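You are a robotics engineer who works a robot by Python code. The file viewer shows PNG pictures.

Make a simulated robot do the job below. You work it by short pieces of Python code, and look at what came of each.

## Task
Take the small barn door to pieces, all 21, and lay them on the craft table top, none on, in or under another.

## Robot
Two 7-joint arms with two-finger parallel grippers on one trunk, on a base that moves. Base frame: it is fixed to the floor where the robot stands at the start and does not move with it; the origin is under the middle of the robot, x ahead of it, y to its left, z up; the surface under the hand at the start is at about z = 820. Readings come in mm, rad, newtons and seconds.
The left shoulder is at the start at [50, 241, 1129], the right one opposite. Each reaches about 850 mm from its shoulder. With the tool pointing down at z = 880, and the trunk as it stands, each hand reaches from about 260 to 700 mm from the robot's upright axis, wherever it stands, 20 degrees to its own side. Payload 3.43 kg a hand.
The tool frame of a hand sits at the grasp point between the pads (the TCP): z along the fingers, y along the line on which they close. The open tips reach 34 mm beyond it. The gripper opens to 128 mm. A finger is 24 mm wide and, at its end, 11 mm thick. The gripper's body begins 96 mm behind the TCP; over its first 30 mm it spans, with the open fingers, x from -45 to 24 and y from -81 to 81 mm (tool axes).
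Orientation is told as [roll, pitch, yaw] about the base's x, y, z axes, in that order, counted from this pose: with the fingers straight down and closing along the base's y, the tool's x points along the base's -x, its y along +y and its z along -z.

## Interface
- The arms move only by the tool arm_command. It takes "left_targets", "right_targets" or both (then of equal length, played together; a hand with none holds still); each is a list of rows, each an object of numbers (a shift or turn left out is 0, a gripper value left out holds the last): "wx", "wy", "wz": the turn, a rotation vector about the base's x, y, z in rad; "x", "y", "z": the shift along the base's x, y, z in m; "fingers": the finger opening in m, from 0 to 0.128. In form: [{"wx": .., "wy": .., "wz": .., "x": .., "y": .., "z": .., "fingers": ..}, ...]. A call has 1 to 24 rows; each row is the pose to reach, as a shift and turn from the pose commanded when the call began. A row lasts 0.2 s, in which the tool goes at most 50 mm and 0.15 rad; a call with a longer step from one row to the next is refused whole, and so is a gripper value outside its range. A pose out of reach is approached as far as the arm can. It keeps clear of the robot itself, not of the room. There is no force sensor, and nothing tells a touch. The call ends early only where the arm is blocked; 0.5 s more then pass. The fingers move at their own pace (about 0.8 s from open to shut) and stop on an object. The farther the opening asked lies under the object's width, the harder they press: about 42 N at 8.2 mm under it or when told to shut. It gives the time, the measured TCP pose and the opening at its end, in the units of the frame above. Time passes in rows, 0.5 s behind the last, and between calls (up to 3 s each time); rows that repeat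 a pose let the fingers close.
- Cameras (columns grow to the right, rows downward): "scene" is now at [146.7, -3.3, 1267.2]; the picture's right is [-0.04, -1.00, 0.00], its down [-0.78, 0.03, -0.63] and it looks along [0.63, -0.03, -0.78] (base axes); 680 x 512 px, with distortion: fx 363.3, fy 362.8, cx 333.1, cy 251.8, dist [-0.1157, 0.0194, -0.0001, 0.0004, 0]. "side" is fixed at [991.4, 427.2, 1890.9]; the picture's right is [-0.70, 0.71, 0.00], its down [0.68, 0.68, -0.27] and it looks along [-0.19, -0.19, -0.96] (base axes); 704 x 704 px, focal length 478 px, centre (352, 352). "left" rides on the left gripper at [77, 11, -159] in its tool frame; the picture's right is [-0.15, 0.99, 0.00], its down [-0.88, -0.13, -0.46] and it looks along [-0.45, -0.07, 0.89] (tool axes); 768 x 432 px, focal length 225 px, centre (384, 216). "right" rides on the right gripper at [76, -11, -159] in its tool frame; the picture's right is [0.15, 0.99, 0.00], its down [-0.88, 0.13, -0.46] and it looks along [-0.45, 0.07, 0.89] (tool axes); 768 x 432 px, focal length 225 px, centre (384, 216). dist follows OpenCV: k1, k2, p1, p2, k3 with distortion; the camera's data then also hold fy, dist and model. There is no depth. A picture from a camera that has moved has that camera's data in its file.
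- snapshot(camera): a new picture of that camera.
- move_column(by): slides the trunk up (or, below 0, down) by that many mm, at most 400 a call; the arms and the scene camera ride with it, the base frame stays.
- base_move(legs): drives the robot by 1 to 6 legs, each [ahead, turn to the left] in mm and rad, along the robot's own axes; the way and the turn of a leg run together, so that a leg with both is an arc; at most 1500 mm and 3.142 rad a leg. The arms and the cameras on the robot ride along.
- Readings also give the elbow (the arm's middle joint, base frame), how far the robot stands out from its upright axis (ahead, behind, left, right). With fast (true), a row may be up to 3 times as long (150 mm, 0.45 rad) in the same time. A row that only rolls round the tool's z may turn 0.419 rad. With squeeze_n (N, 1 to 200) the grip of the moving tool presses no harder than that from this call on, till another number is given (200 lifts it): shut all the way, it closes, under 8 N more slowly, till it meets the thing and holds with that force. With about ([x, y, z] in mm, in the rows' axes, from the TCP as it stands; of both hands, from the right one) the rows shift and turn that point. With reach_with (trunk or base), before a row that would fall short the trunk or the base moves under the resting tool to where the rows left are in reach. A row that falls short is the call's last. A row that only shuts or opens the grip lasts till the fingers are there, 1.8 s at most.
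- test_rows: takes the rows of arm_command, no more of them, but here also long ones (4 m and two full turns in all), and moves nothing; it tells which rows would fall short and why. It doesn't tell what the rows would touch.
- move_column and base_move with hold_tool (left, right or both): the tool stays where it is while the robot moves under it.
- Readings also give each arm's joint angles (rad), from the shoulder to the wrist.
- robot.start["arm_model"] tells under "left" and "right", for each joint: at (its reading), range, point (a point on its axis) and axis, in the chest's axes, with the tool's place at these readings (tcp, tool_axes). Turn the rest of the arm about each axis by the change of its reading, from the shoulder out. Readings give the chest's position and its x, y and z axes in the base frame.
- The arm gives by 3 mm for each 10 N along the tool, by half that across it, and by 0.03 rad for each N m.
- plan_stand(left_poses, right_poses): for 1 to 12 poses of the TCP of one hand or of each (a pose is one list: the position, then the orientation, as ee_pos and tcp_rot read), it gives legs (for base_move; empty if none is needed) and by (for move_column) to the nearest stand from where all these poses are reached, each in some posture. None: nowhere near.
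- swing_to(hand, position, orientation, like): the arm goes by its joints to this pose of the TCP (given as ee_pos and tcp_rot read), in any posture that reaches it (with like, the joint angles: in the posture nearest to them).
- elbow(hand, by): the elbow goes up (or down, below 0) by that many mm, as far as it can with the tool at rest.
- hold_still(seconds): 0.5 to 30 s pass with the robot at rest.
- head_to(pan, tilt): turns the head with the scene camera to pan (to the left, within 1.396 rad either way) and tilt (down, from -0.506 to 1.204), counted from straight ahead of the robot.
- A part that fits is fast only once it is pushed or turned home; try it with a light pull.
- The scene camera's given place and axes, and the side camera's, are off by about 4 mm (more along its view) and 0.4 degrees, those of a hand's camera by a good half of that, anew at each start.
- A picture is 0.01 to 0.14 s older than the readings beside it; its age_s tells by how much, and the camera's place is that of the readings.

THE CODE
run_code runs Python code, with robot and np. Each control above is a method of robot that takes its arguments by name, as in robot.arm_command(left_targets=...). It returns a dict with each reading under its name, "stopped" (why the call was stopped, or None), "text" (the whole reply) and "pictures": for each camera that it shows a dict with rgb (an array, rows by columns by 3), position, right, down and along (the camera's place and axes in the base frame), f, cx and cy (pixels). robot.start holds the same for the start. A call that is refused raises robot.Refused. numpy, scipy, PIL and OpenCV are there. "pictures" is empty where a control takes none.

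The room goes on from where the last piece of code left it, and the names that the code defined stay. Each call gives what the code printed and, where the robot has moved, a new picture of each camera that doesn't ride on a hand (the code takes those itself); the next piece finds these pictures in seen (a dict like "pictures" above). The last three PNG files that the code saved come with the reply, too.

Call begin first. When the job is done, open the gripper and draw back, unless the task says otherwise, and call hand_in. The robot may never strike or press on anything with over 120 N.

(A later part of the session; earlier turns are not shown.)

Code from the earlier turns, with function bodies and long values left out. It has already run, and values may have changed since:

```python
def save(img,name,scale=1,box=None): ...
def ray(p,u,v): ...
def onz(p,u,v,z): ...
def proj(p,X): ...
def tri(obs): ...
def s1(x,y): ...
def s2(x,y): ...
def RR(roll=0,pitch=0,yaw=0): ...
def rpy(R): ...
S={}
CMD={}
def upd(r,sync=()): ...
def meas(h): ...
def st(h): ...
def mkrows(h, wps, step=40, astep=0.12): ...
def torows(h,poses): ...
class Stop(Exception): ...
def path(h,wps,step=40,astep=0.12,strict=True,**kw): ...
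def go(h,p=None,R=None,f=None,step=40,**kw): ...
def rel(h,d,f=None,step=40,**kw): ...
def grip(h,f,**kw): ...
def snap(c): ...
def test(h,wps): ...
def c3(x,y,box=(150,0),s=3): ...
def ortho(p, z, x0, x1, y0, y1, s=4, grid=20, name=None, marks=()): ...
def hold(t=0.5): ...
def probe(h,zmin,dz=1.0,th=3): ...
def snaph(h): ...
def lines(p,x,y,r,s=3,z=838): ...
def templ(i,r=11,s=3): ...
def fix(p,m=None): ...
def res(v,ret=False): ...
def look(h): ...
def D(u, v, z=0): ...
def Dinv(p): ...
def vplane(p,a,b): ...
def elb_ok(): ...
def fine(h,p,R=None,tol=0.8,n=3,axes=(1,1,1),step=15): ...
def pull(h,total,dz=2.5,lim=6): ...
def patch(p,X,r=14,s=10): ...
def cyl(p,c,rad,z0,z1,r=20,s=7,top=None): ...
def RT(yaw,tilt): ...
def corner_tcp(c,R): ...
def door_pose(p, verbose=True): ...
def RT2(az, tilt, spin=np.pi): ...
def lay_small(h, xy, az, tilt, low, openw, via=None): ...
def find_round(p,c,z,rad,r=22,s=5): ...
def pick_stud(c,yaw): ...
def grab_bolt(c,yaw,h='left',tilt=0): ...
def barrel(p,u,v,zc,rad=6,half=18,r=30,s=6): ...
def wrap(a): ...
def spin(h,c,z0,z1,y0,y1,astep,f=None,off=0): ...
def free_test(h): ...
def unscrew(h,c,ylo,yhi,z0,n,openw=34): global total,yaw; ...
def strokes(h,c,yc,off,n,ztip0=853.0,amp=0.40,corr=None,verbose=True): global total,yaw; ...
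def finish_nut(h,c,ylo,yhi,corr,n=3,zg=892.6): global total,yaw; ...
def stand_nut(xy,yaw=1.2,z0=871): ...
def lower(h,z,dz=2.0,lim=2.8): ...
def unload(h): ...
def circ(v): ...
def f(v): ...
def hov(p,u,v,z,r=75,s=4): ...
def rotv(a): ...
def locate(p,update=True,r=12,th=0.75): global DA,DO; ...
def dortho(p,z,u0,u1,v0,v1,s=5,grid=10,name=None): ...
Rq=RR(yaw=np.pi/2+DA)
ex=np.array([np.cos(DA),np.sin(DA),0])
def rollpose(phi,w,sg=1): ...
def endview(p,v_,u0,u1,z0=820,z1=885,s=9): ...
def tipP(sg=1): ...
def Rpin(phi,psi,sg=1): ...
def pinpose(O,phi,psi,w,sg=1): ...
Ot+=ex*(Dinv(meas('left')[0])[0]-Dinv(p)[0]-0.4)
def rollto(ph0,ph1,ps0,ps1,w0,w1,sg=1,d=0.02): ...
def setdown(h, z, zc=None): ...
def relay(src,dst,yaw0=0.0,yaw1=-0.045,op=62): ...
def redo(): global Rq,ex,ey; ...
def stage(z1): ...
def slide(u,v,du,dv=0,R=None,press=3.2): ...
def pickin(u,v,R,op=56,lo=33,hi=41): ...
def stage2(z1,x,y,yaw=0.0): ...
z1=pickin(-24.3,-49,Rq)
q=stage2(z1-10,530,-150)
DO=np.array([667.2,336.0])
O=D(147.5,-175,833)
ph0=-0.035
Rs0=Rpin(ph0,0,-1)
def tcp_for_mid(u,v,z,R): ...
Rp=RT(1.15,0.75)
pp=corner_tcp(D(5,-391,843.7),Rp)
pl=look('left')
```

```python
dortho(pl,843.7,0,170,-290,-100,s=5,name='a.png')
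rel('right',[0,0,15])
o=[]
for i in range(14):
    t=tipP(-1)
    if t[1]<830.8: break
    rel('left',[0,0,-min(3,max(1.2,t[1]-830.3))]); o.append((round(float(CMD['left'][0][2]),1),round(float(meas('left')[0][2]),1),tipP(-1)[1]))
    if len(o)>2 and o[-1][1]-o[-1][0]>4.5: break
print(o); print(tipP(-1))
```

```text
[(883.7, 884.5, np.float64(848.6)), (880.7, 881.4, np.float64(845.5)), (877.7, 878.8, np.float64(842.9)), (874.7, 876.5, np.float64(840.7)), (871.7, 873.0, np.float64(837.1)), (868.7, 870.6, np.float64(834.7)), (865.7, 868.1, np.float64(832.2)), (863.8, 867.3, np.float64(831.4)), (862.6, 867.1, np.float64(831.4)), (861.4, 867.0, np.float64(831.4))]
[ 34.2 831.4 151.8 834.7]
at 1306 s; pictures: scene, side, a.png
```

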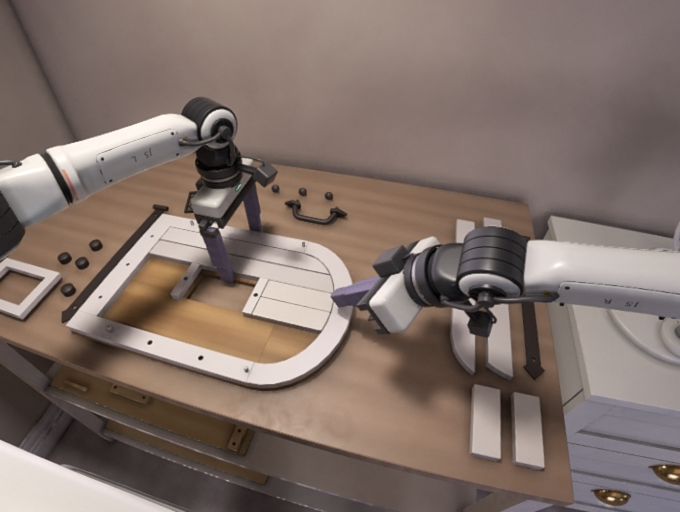

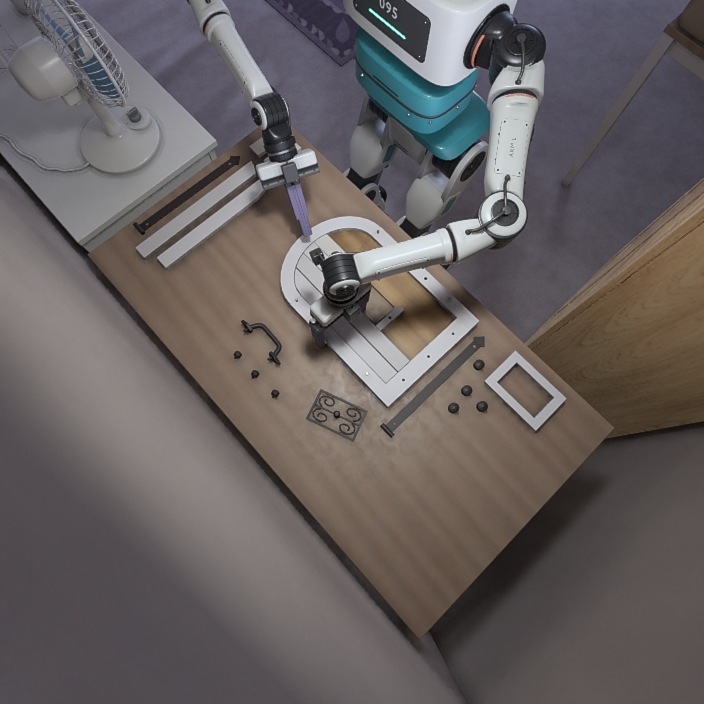

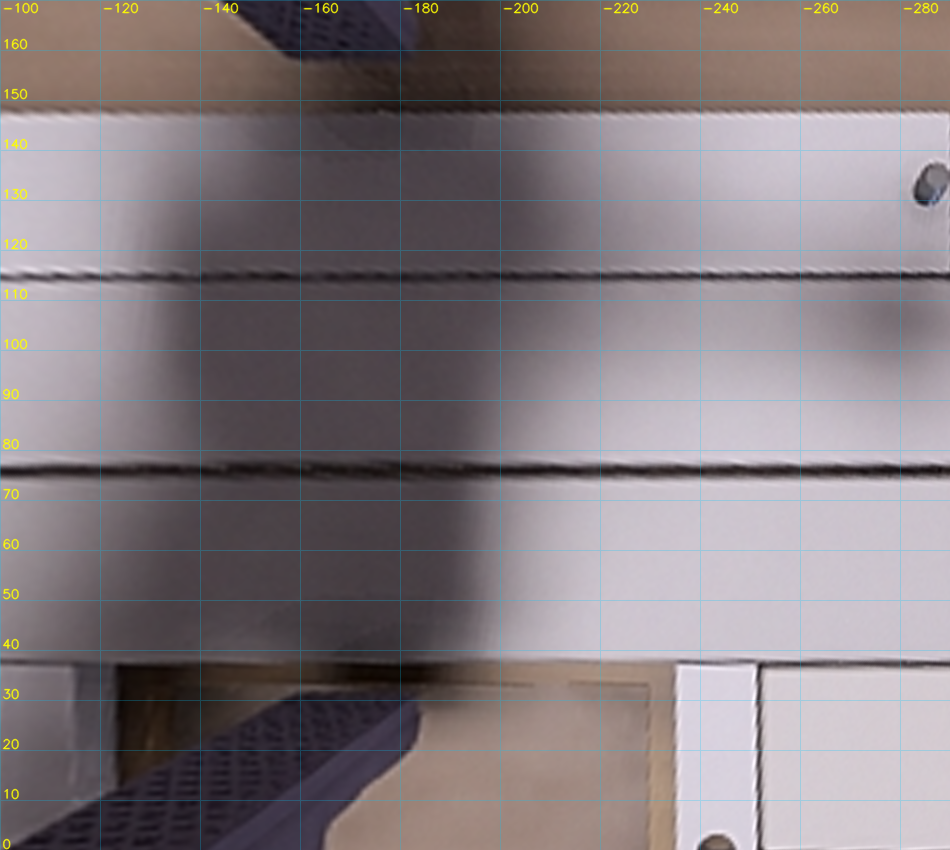

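```python
p=CMD['left'][0].copy(); p[2]=865.6; go('left',p); print(tipP(-1),meas('left')[0]-CMD['left'][0])
print(grip('left',0,squeeze_n=22)); hold(0.5); print(S['left_gripper_width'],tipP(-1),meas('left')[0]-CMD['left'][0])
a0=meas('left')[0].copy()
for i in range(4):
    rel('left',-ex*7,step=3.5); print((meas('left')[0]-a0).round(1),(meas('left')[0]-CMD['left'][0]).round(1),S['left_gripper_width'])
pl=look('left'); save(pl['rgb'],'left.png',2)
dd=meas('left')[0]-a0; DO=DO+dd[:2]; print(DO)
locate(pl,update=False)
```

```text
[ 33.9 831.9 151.6 835.7] [ 0.3 -2.8  2.2]
107.0
107.0 [ 40.8 830.8 147.7 834.4] [ 1.8 -1.7  1. ]
[-5.9 -1.4 -0.1] [ 2.9 -3.4  0.9] 107.0
[-12.2  -0.6  -0.3] [ 3.6 -2.9  0.7] 107.0
[-21.5   0.3   0.6] [ 1.3 -2.4  1.6] 107.0
[-27.3   0.4  -0.5] [ 2.5 -2.6  0.5] 107.0
[639.9 336.4]
door [636.3 337.6] ang -0.0399 n 3 res 0.73
at 1315 s; pictures: scene, side, left.png
```

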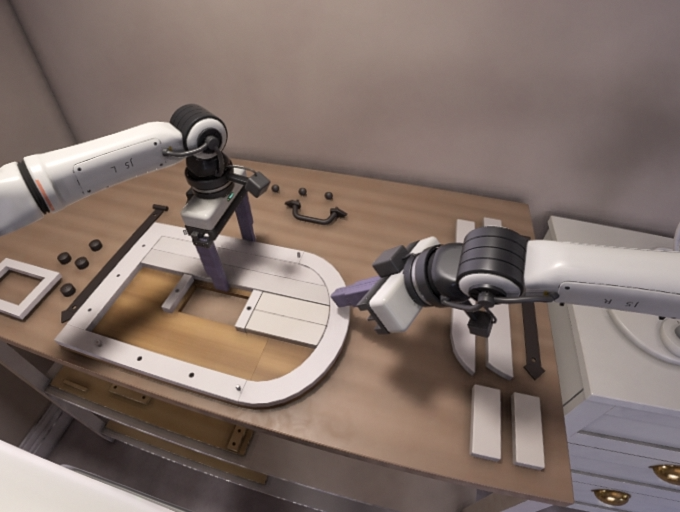

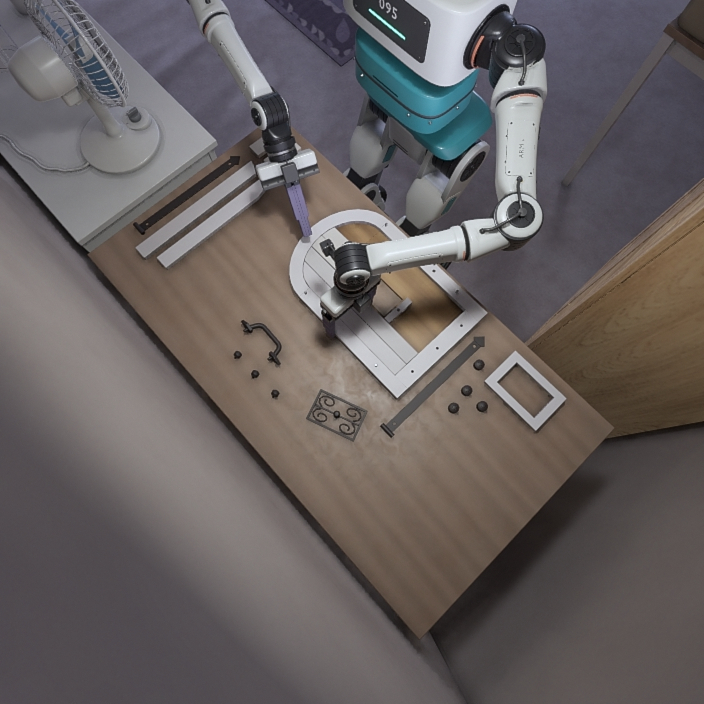

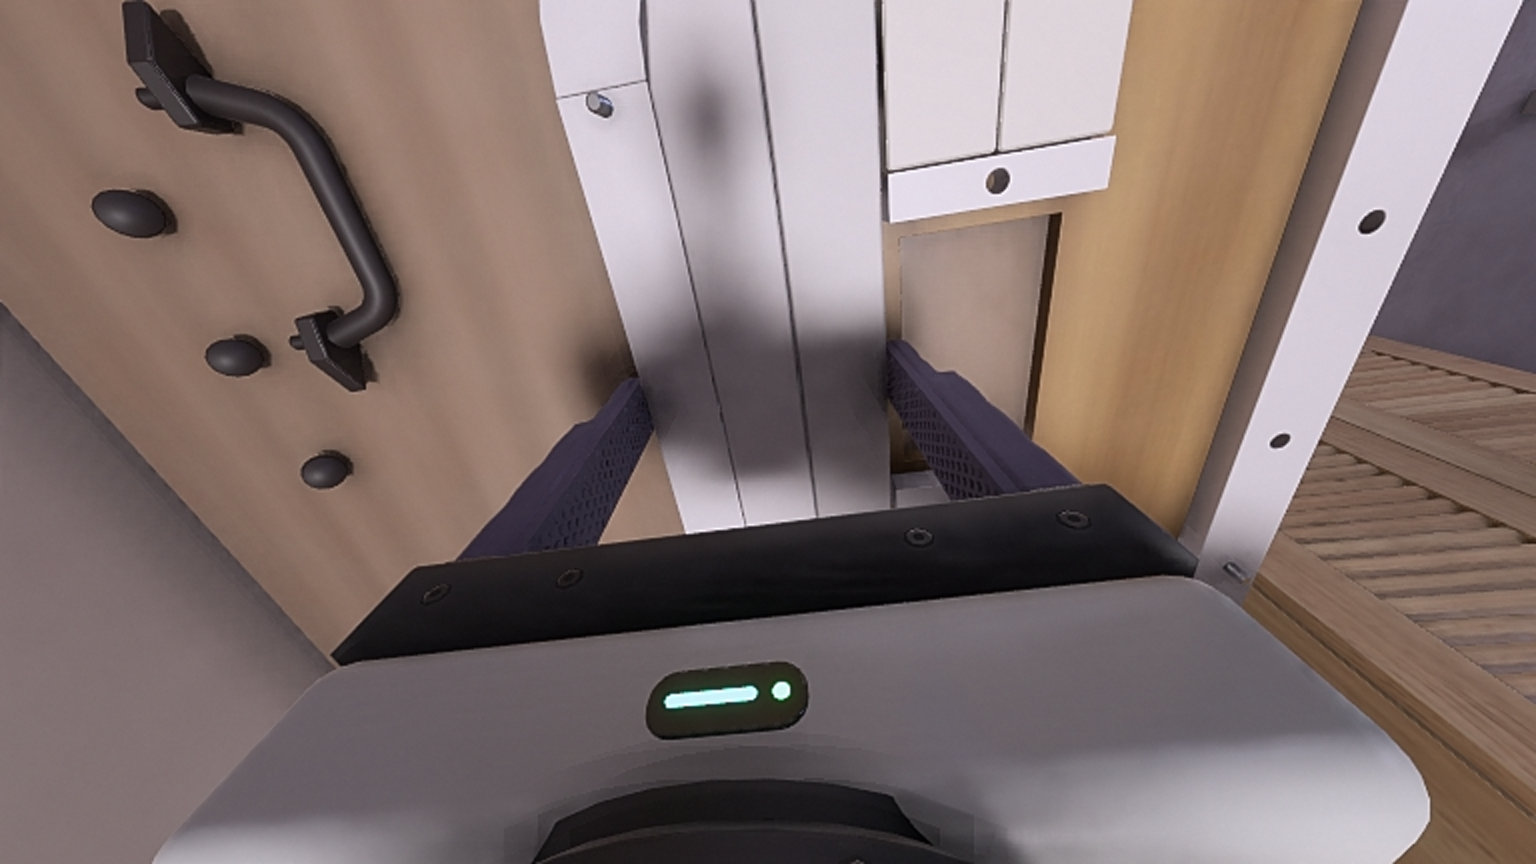

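```python
DO=np.array([639.0,337.0])
rel('left',ex*1.5)
pp=corner_tcp(D(5,-391,843.7),Rp)
go('right',pp+[0,0,18]); fine('right',pp+[0,0,6])
o=[]
for i in range(8):
    rel('right',[0,0,-1.5]); o.append((round(float(CMD['right'][0][2]-pp[2]),1),round(float(meas('right')[0][2]-pp[2]),1)))
    if o[-1][1]-o[-1][0]>4.5: break
print(o)
w=S['left_gripper_width']; R=CMD['left'][1]; e=R[:,1]*np.sign(R[:,1]@ex)*-1
Ot=CMD['left'][0]+34*R[:,2]-w/2*e; print(Ot,Dinv(Ot),pinpose(Ot,ph0,0,w,-1)[0]-CMD['left'][0])
PH,PS,W=ph0,0.0,w
def roll(ph,ps=None,dw=0):
    global PH,PS,W
    ps=PS if ps is None else ps
    w=S['left_gripper_width']+dw
    rollto(PH,ph,PS,ps,W,w,-1); PH,PS,W=ph,ps,w
    print('ph %.3f ps %.3f w'%(PH,PS),S['left_gripper_width'],tipP(-1),(meas('left')[0]-CMD['left'][0]).round(1))
for ph in (0.0,0.04,0.08): roll(ph)
pl=look('left'); save(pl['rgb'],'left.png',2)
ps=look('scene'); save(ps['rgb'],'scene.png',4,(40,170,380,420))
```

```text
[(4.8, 5.4), (3.3, 2.3), (1.8, 1.9), (0.3, 0.7), (-1.2, 0.6), (-2.7, 0.6), (-4.2, 0.6)]
[778.9 159.  833.5] [ 147.6 -171.7] [0. 0. 0.]
ph 0.000 ps 0.000 w 106.9 [ 40.7 833.6 147.6 833.8] [-0.1 -2.2  0.2]
ph 0.040 ps 0.000 w 107.1 [ 40.  839.1 147.  834.6] [-0.7 -2.7  1.2]
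ph 0.080 ps 0.000 w 107.7 [ 40.6 842.8 148.  834.8] [-0.3 -3.2  1. ]
at 1328 s; pictures: scene, side, left.png, scene.png
```

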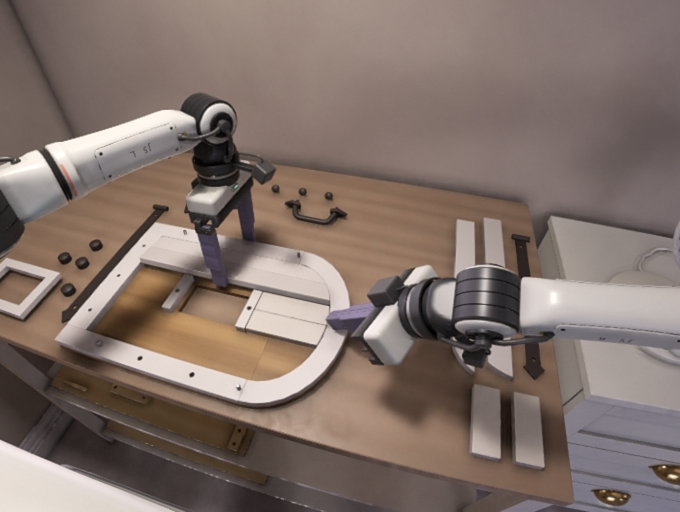

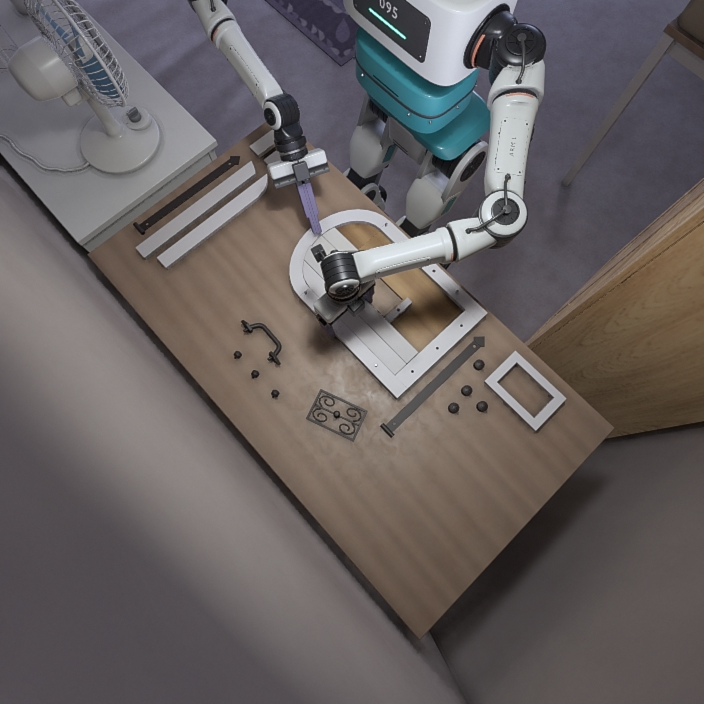

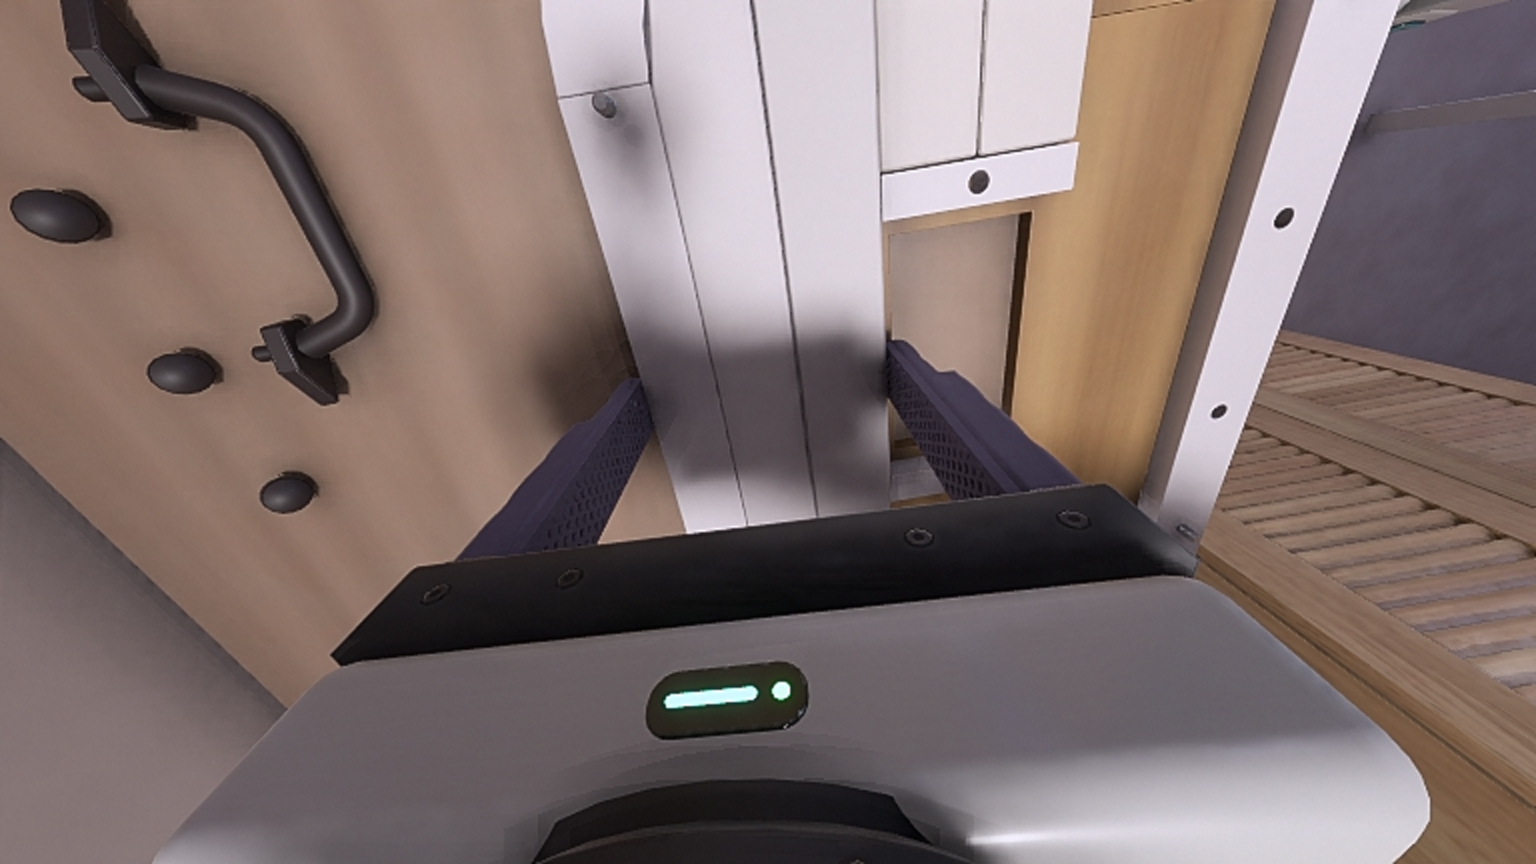

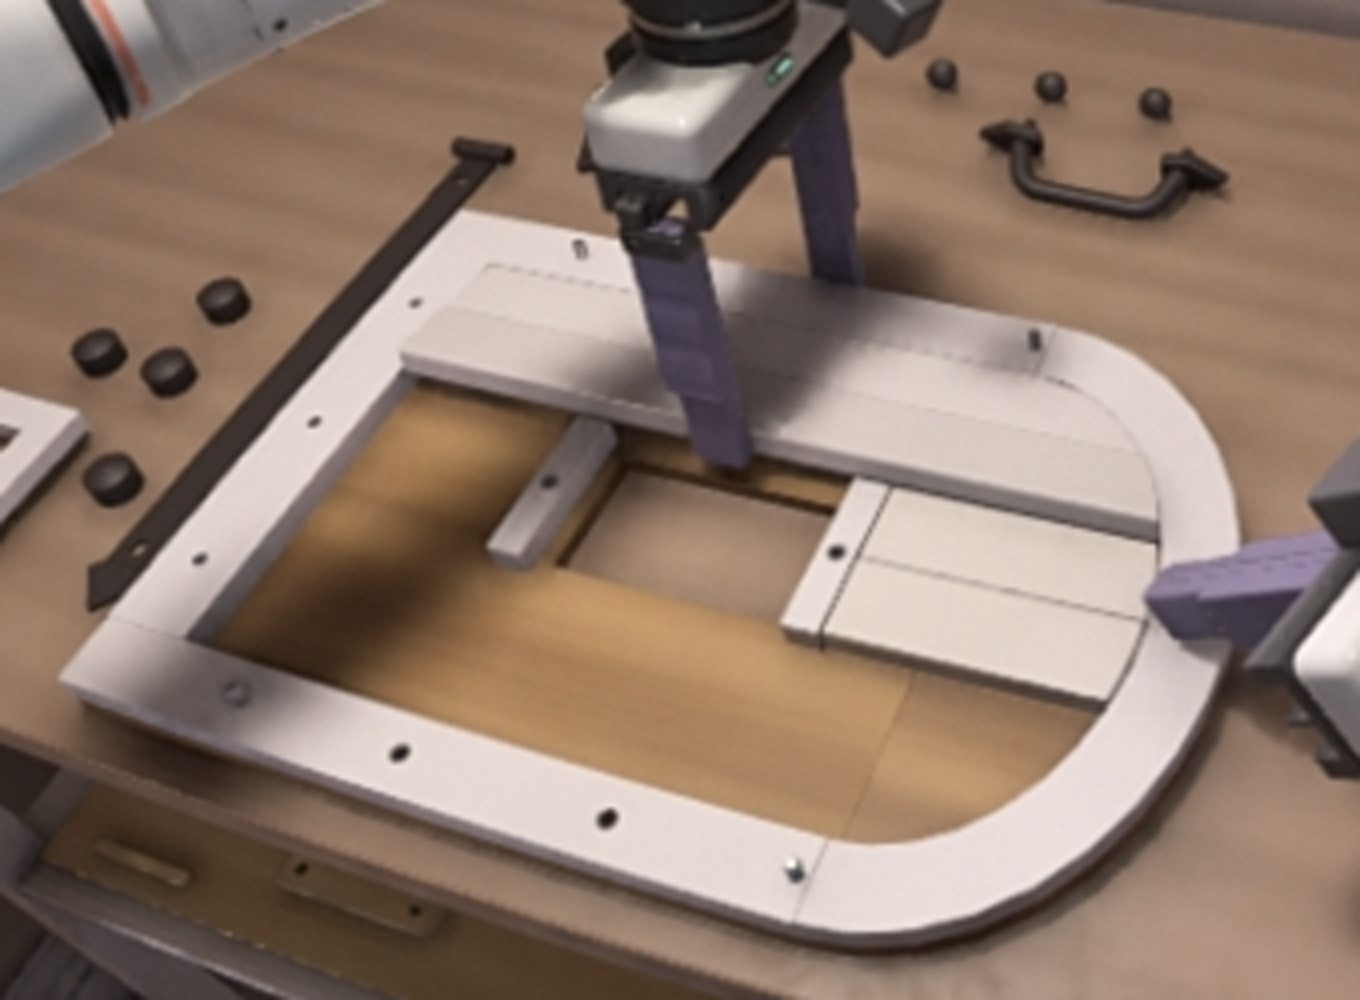

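```python
for ph in (0.12,0.16,0.20,0.235,0.265): roll(ph)
pl=look('left'); save(pl['rgb'],'left.png',2)
ps=look('scene'); save(ps['rgb'],'scene.png',4,(40,170,380,420))
pd=look('side'); save(pd['rgb'],'side.png',5,(270,190,510,410))
```

```text
ph 0.120 ps 0.000 w 107.8 [ 41.  848.4 148.  835.8] [ 0.1 -2.9  2.2]
ph 0.160 ps 0.000 w 107.8 [ 42.3 853.1 148.6 835.6] [ 1.  -2.9  2.3]
ph 0.200 ps 0.000 w 107.8 [ 42.1 855.3 147.7 833.8] [ 0.  -3.1  0.4]
ph 0.235 ps 0.000 w 107.7 [ 43.  858.6 147.8 833.8] [ 0.1 -2.   0.2]
ph 0.265 ps 0.000 w 107.2 [ 44.7 863.5 148.2 835.5] [ 0.7 -2.2  1.9]
at 1336 s; pictures: scene, side, left.png, scene.png, side.png
```

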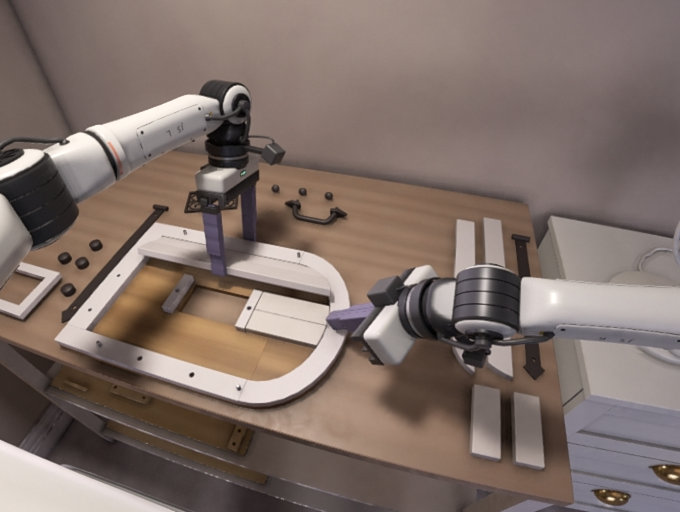

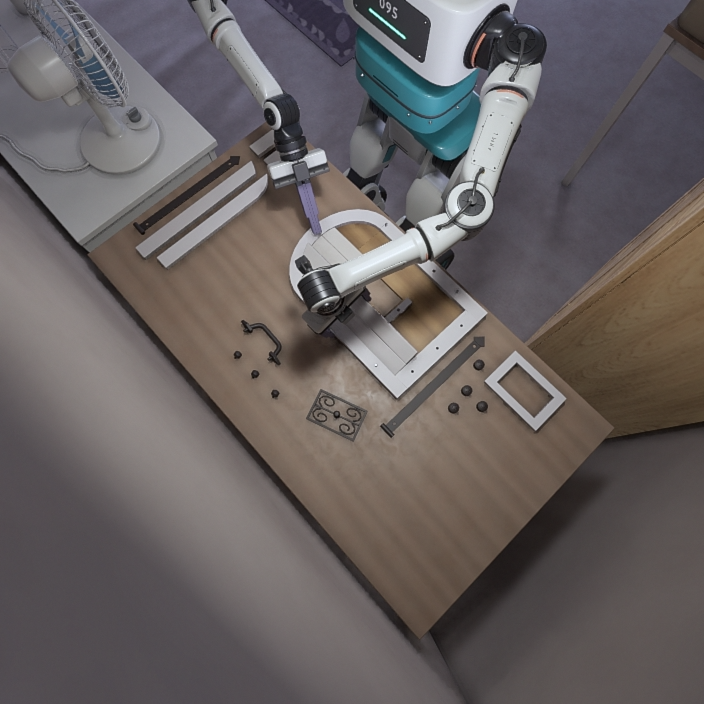

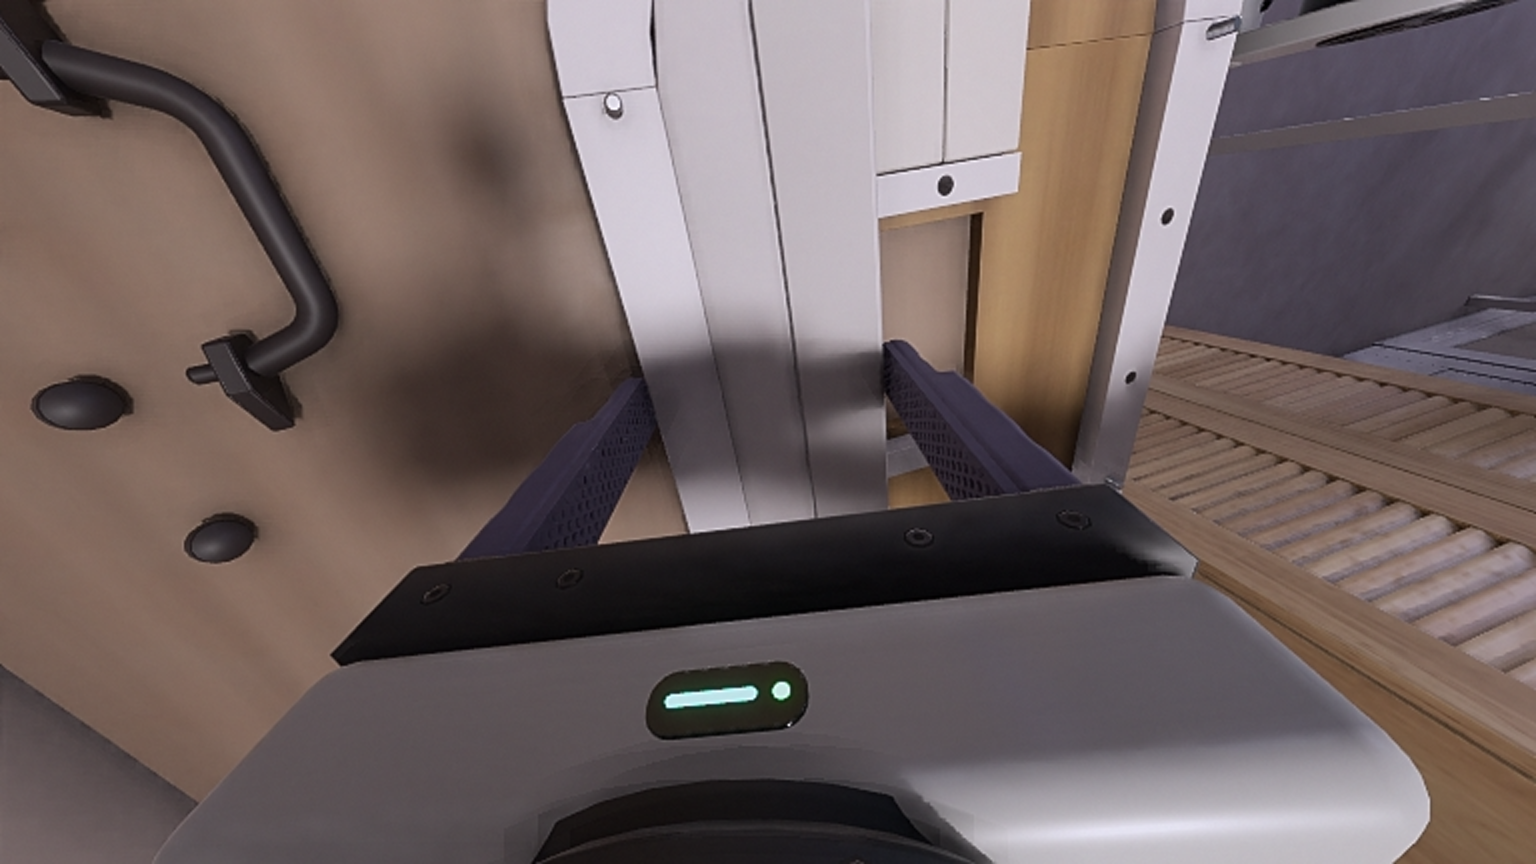

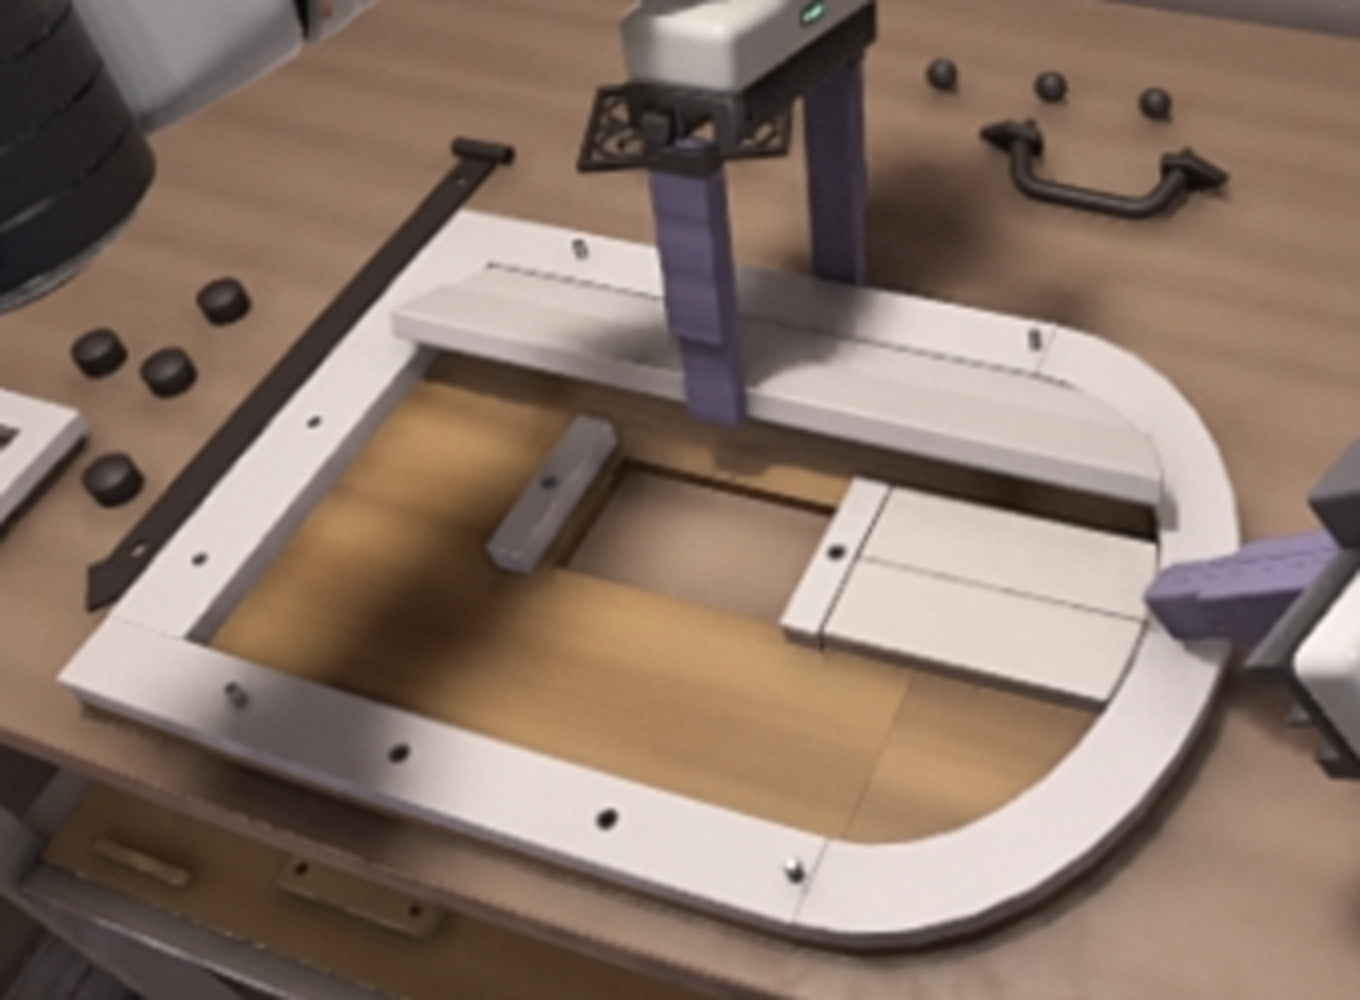

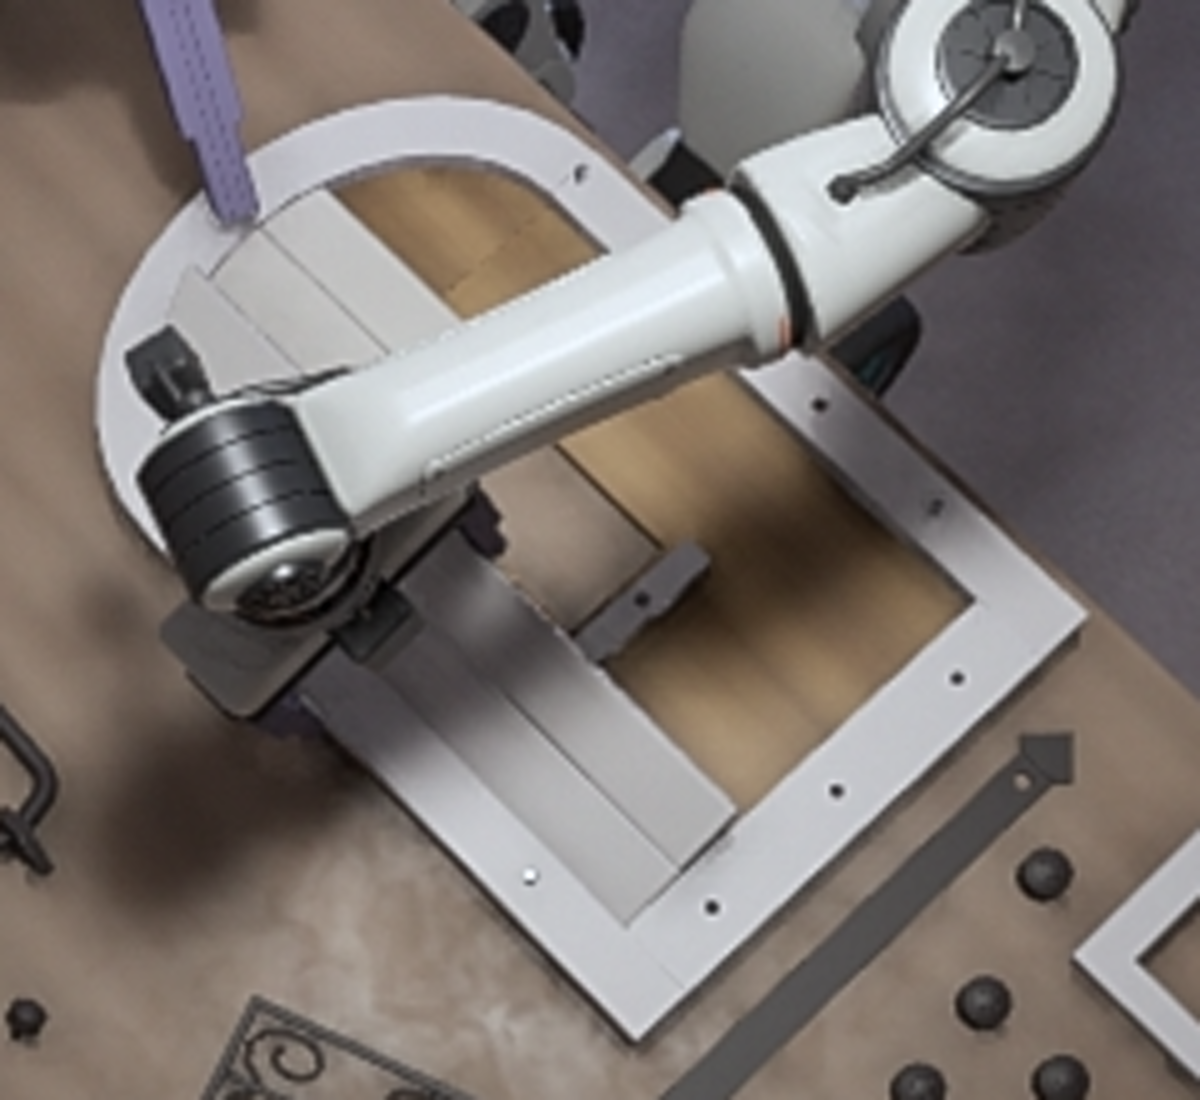

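```python
for ps_ in (-0.05,-0.10,-0.15,-0.20): roll(0.265,ps_)
pl=look('left'); save(pl['rgb'],'left.png',2)
ps=look('scene'); save(ps['rgb'],'scene.png',4,(40,170,380,420))
pd=look('side'); save(pd['rgb'],'side.png',5,(270,190,510,410))
```

```text
ph 0.265 ps -0.050 w 106.8 [ 45.4 864.5 148.5 836.7] [ 0.7 -4.5  3.1]
ph 0.265 ps -0.100 w 107.8 [ 44.7 864.9 148.6 837. ] [-0.  -6.3  3.5]
ph 0.265 ps -0.150 w 108.7 [ 45.8 864.5 150.2 836.2] [ 1.5 -5.9  2.8]
ph 0.265 ps -0.200 w 110.0 [ 44.  865.5 149.  836.9] [-0.  -6.8  3.5]
at 1344 s; pictures: scene, side, left.png, scene.png, side.png
```

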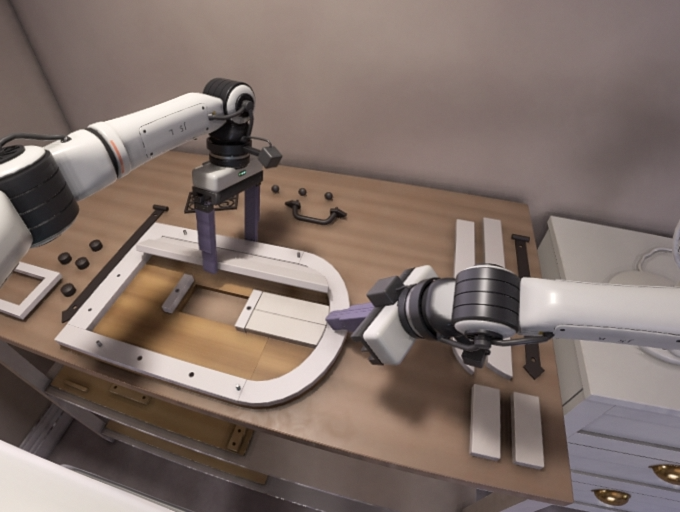

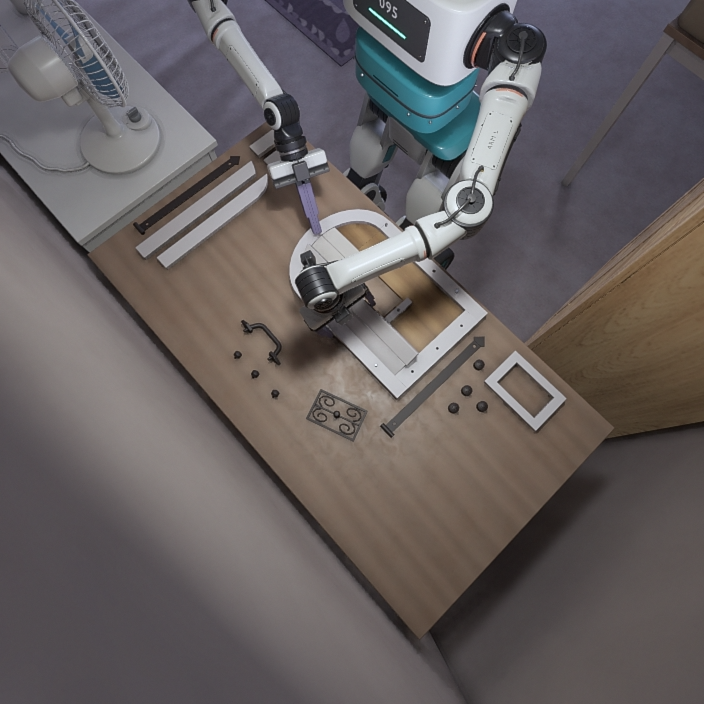

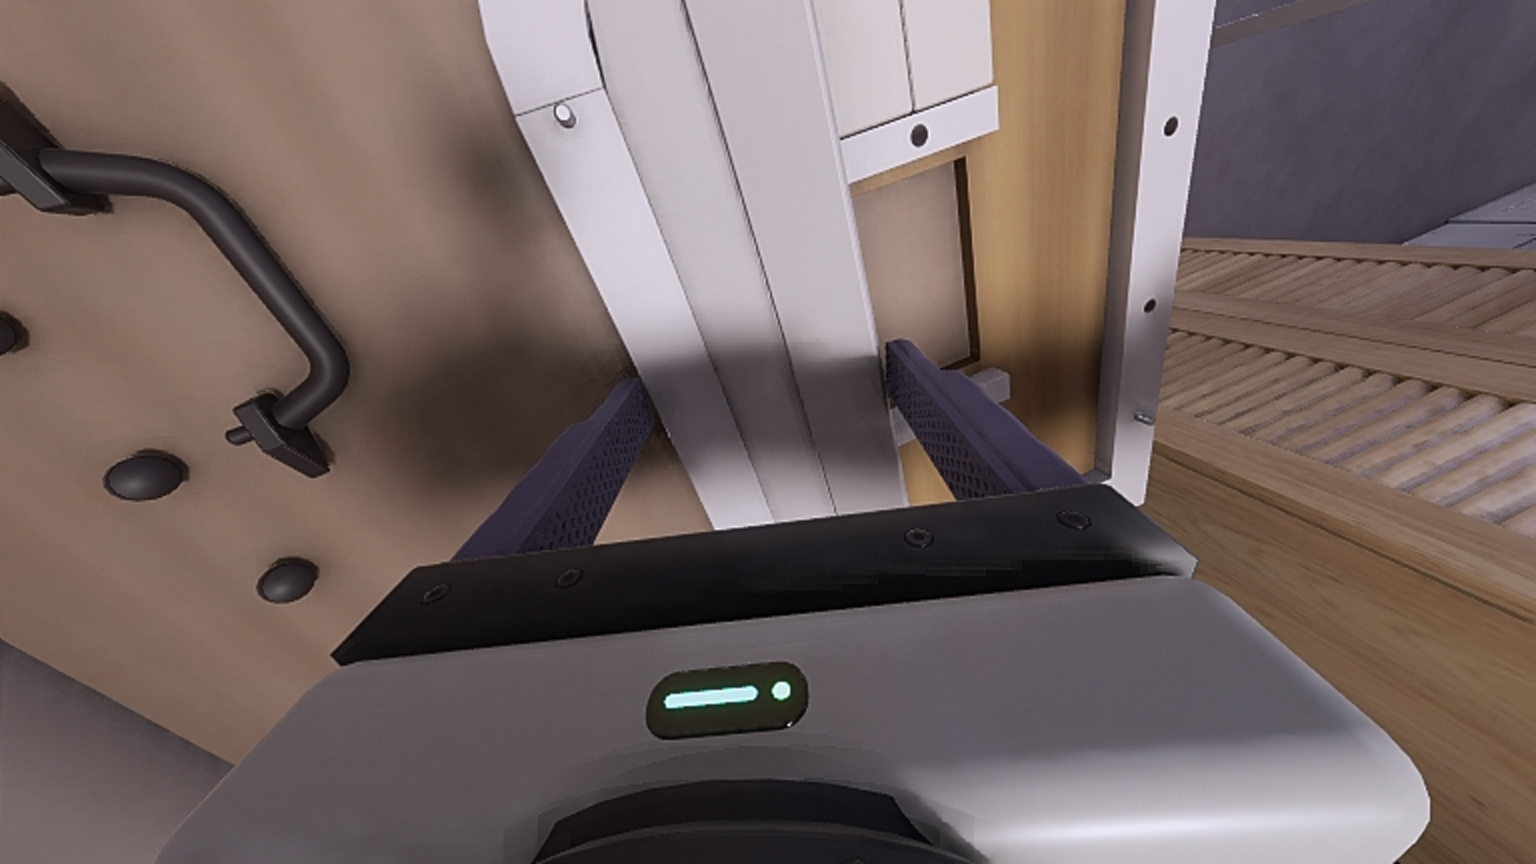

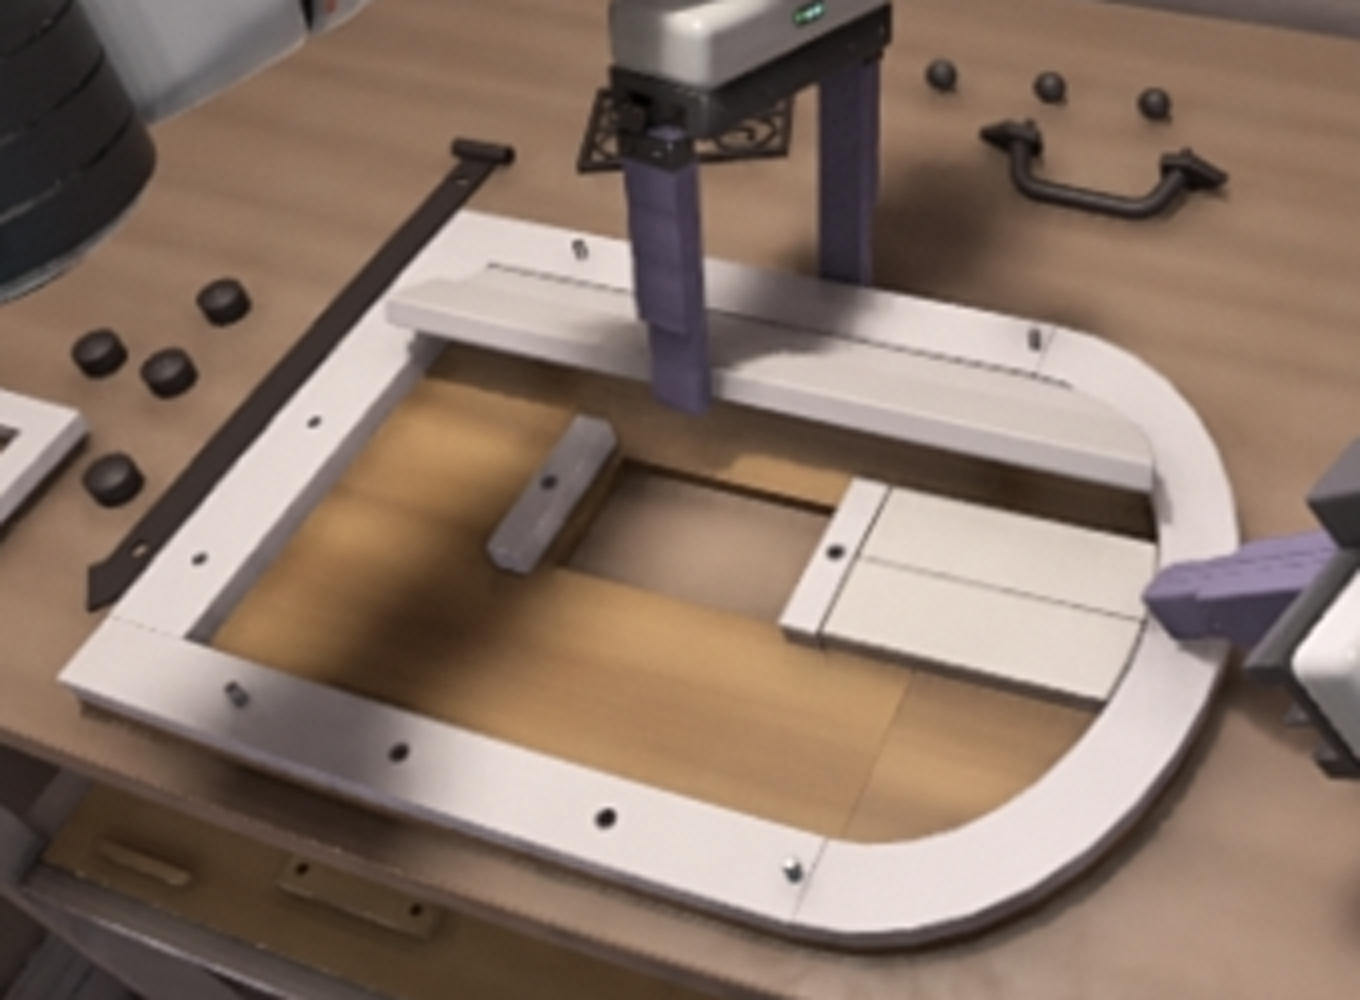

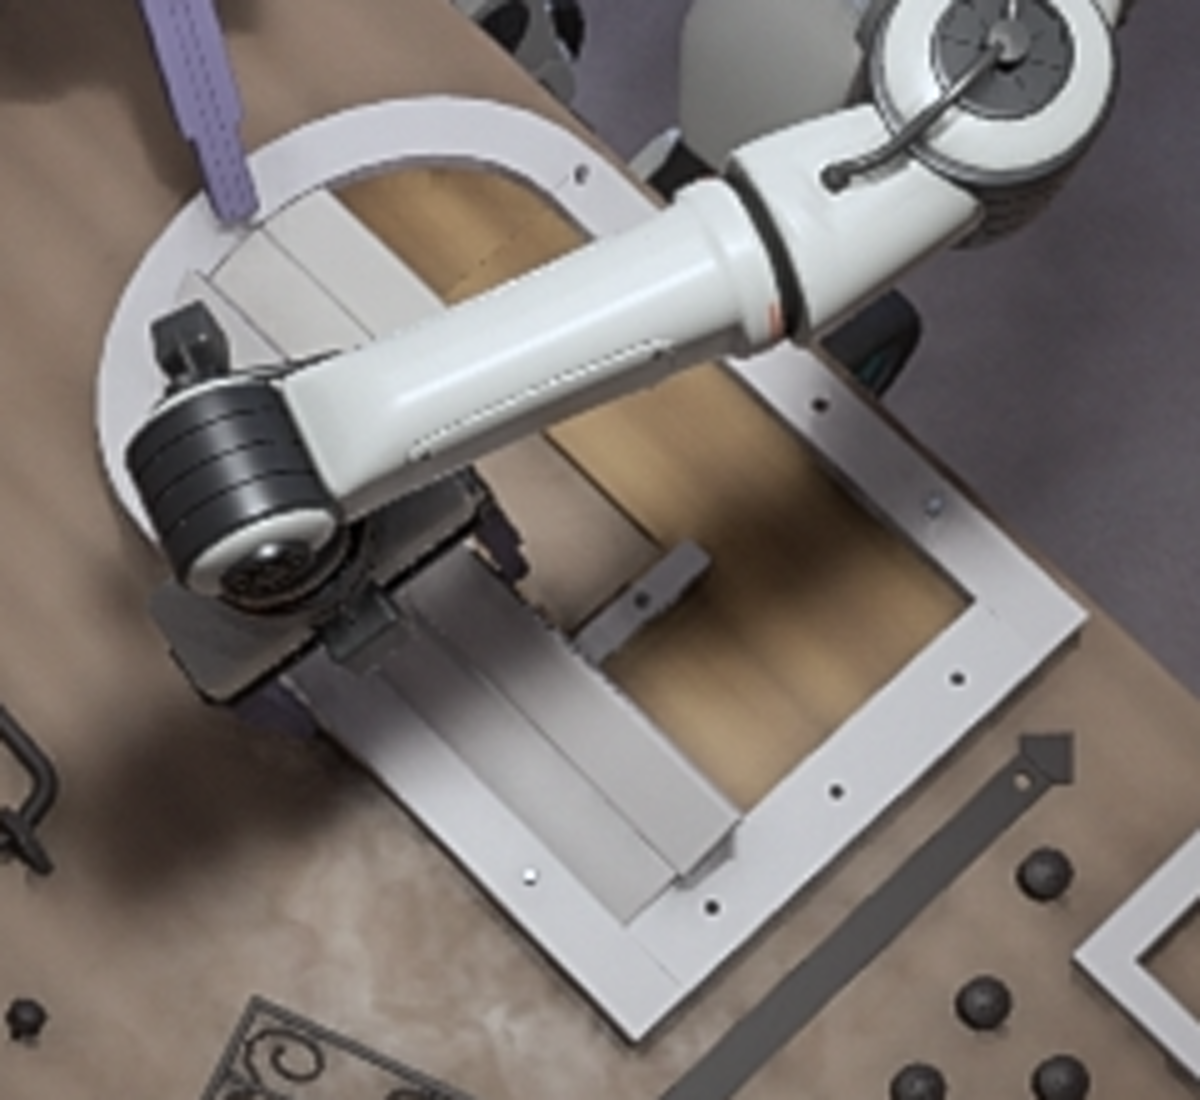

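```python
roll(0.265,-0.235)
for ph in (0.24,0.215,0.19,0.165,0.14):
    roll(ph)
    if S['left_gripper_width']<103: break
pl=look('left'); save(pl['rgb'],'left.png',2)
ps=look('scene'); save(ps['rgb'],'scene.png',4,(40,170,380,420))
pd=look('side'); save(pd['rgb'],'side.png',5,(270,190,510,410))
```

```text
ph 0.265 ps -0.235 w 110.8 [ 43.9 867.  149.  838.2] [ 0.2 -6.1  4.7]
ph 0.240 ps -0.235 w 111.0 [ 44.3 865.1 150.1 838.5] [ 1.8 -5.8  5.1]
ph 0.215 ps -0.235 w 86.9 [ 59.  858.8 142.1 841.9] [ 5.  -2.2  5.2]
at 1352 s; pictures: scene, side, left.png, scene.png, side.png
```

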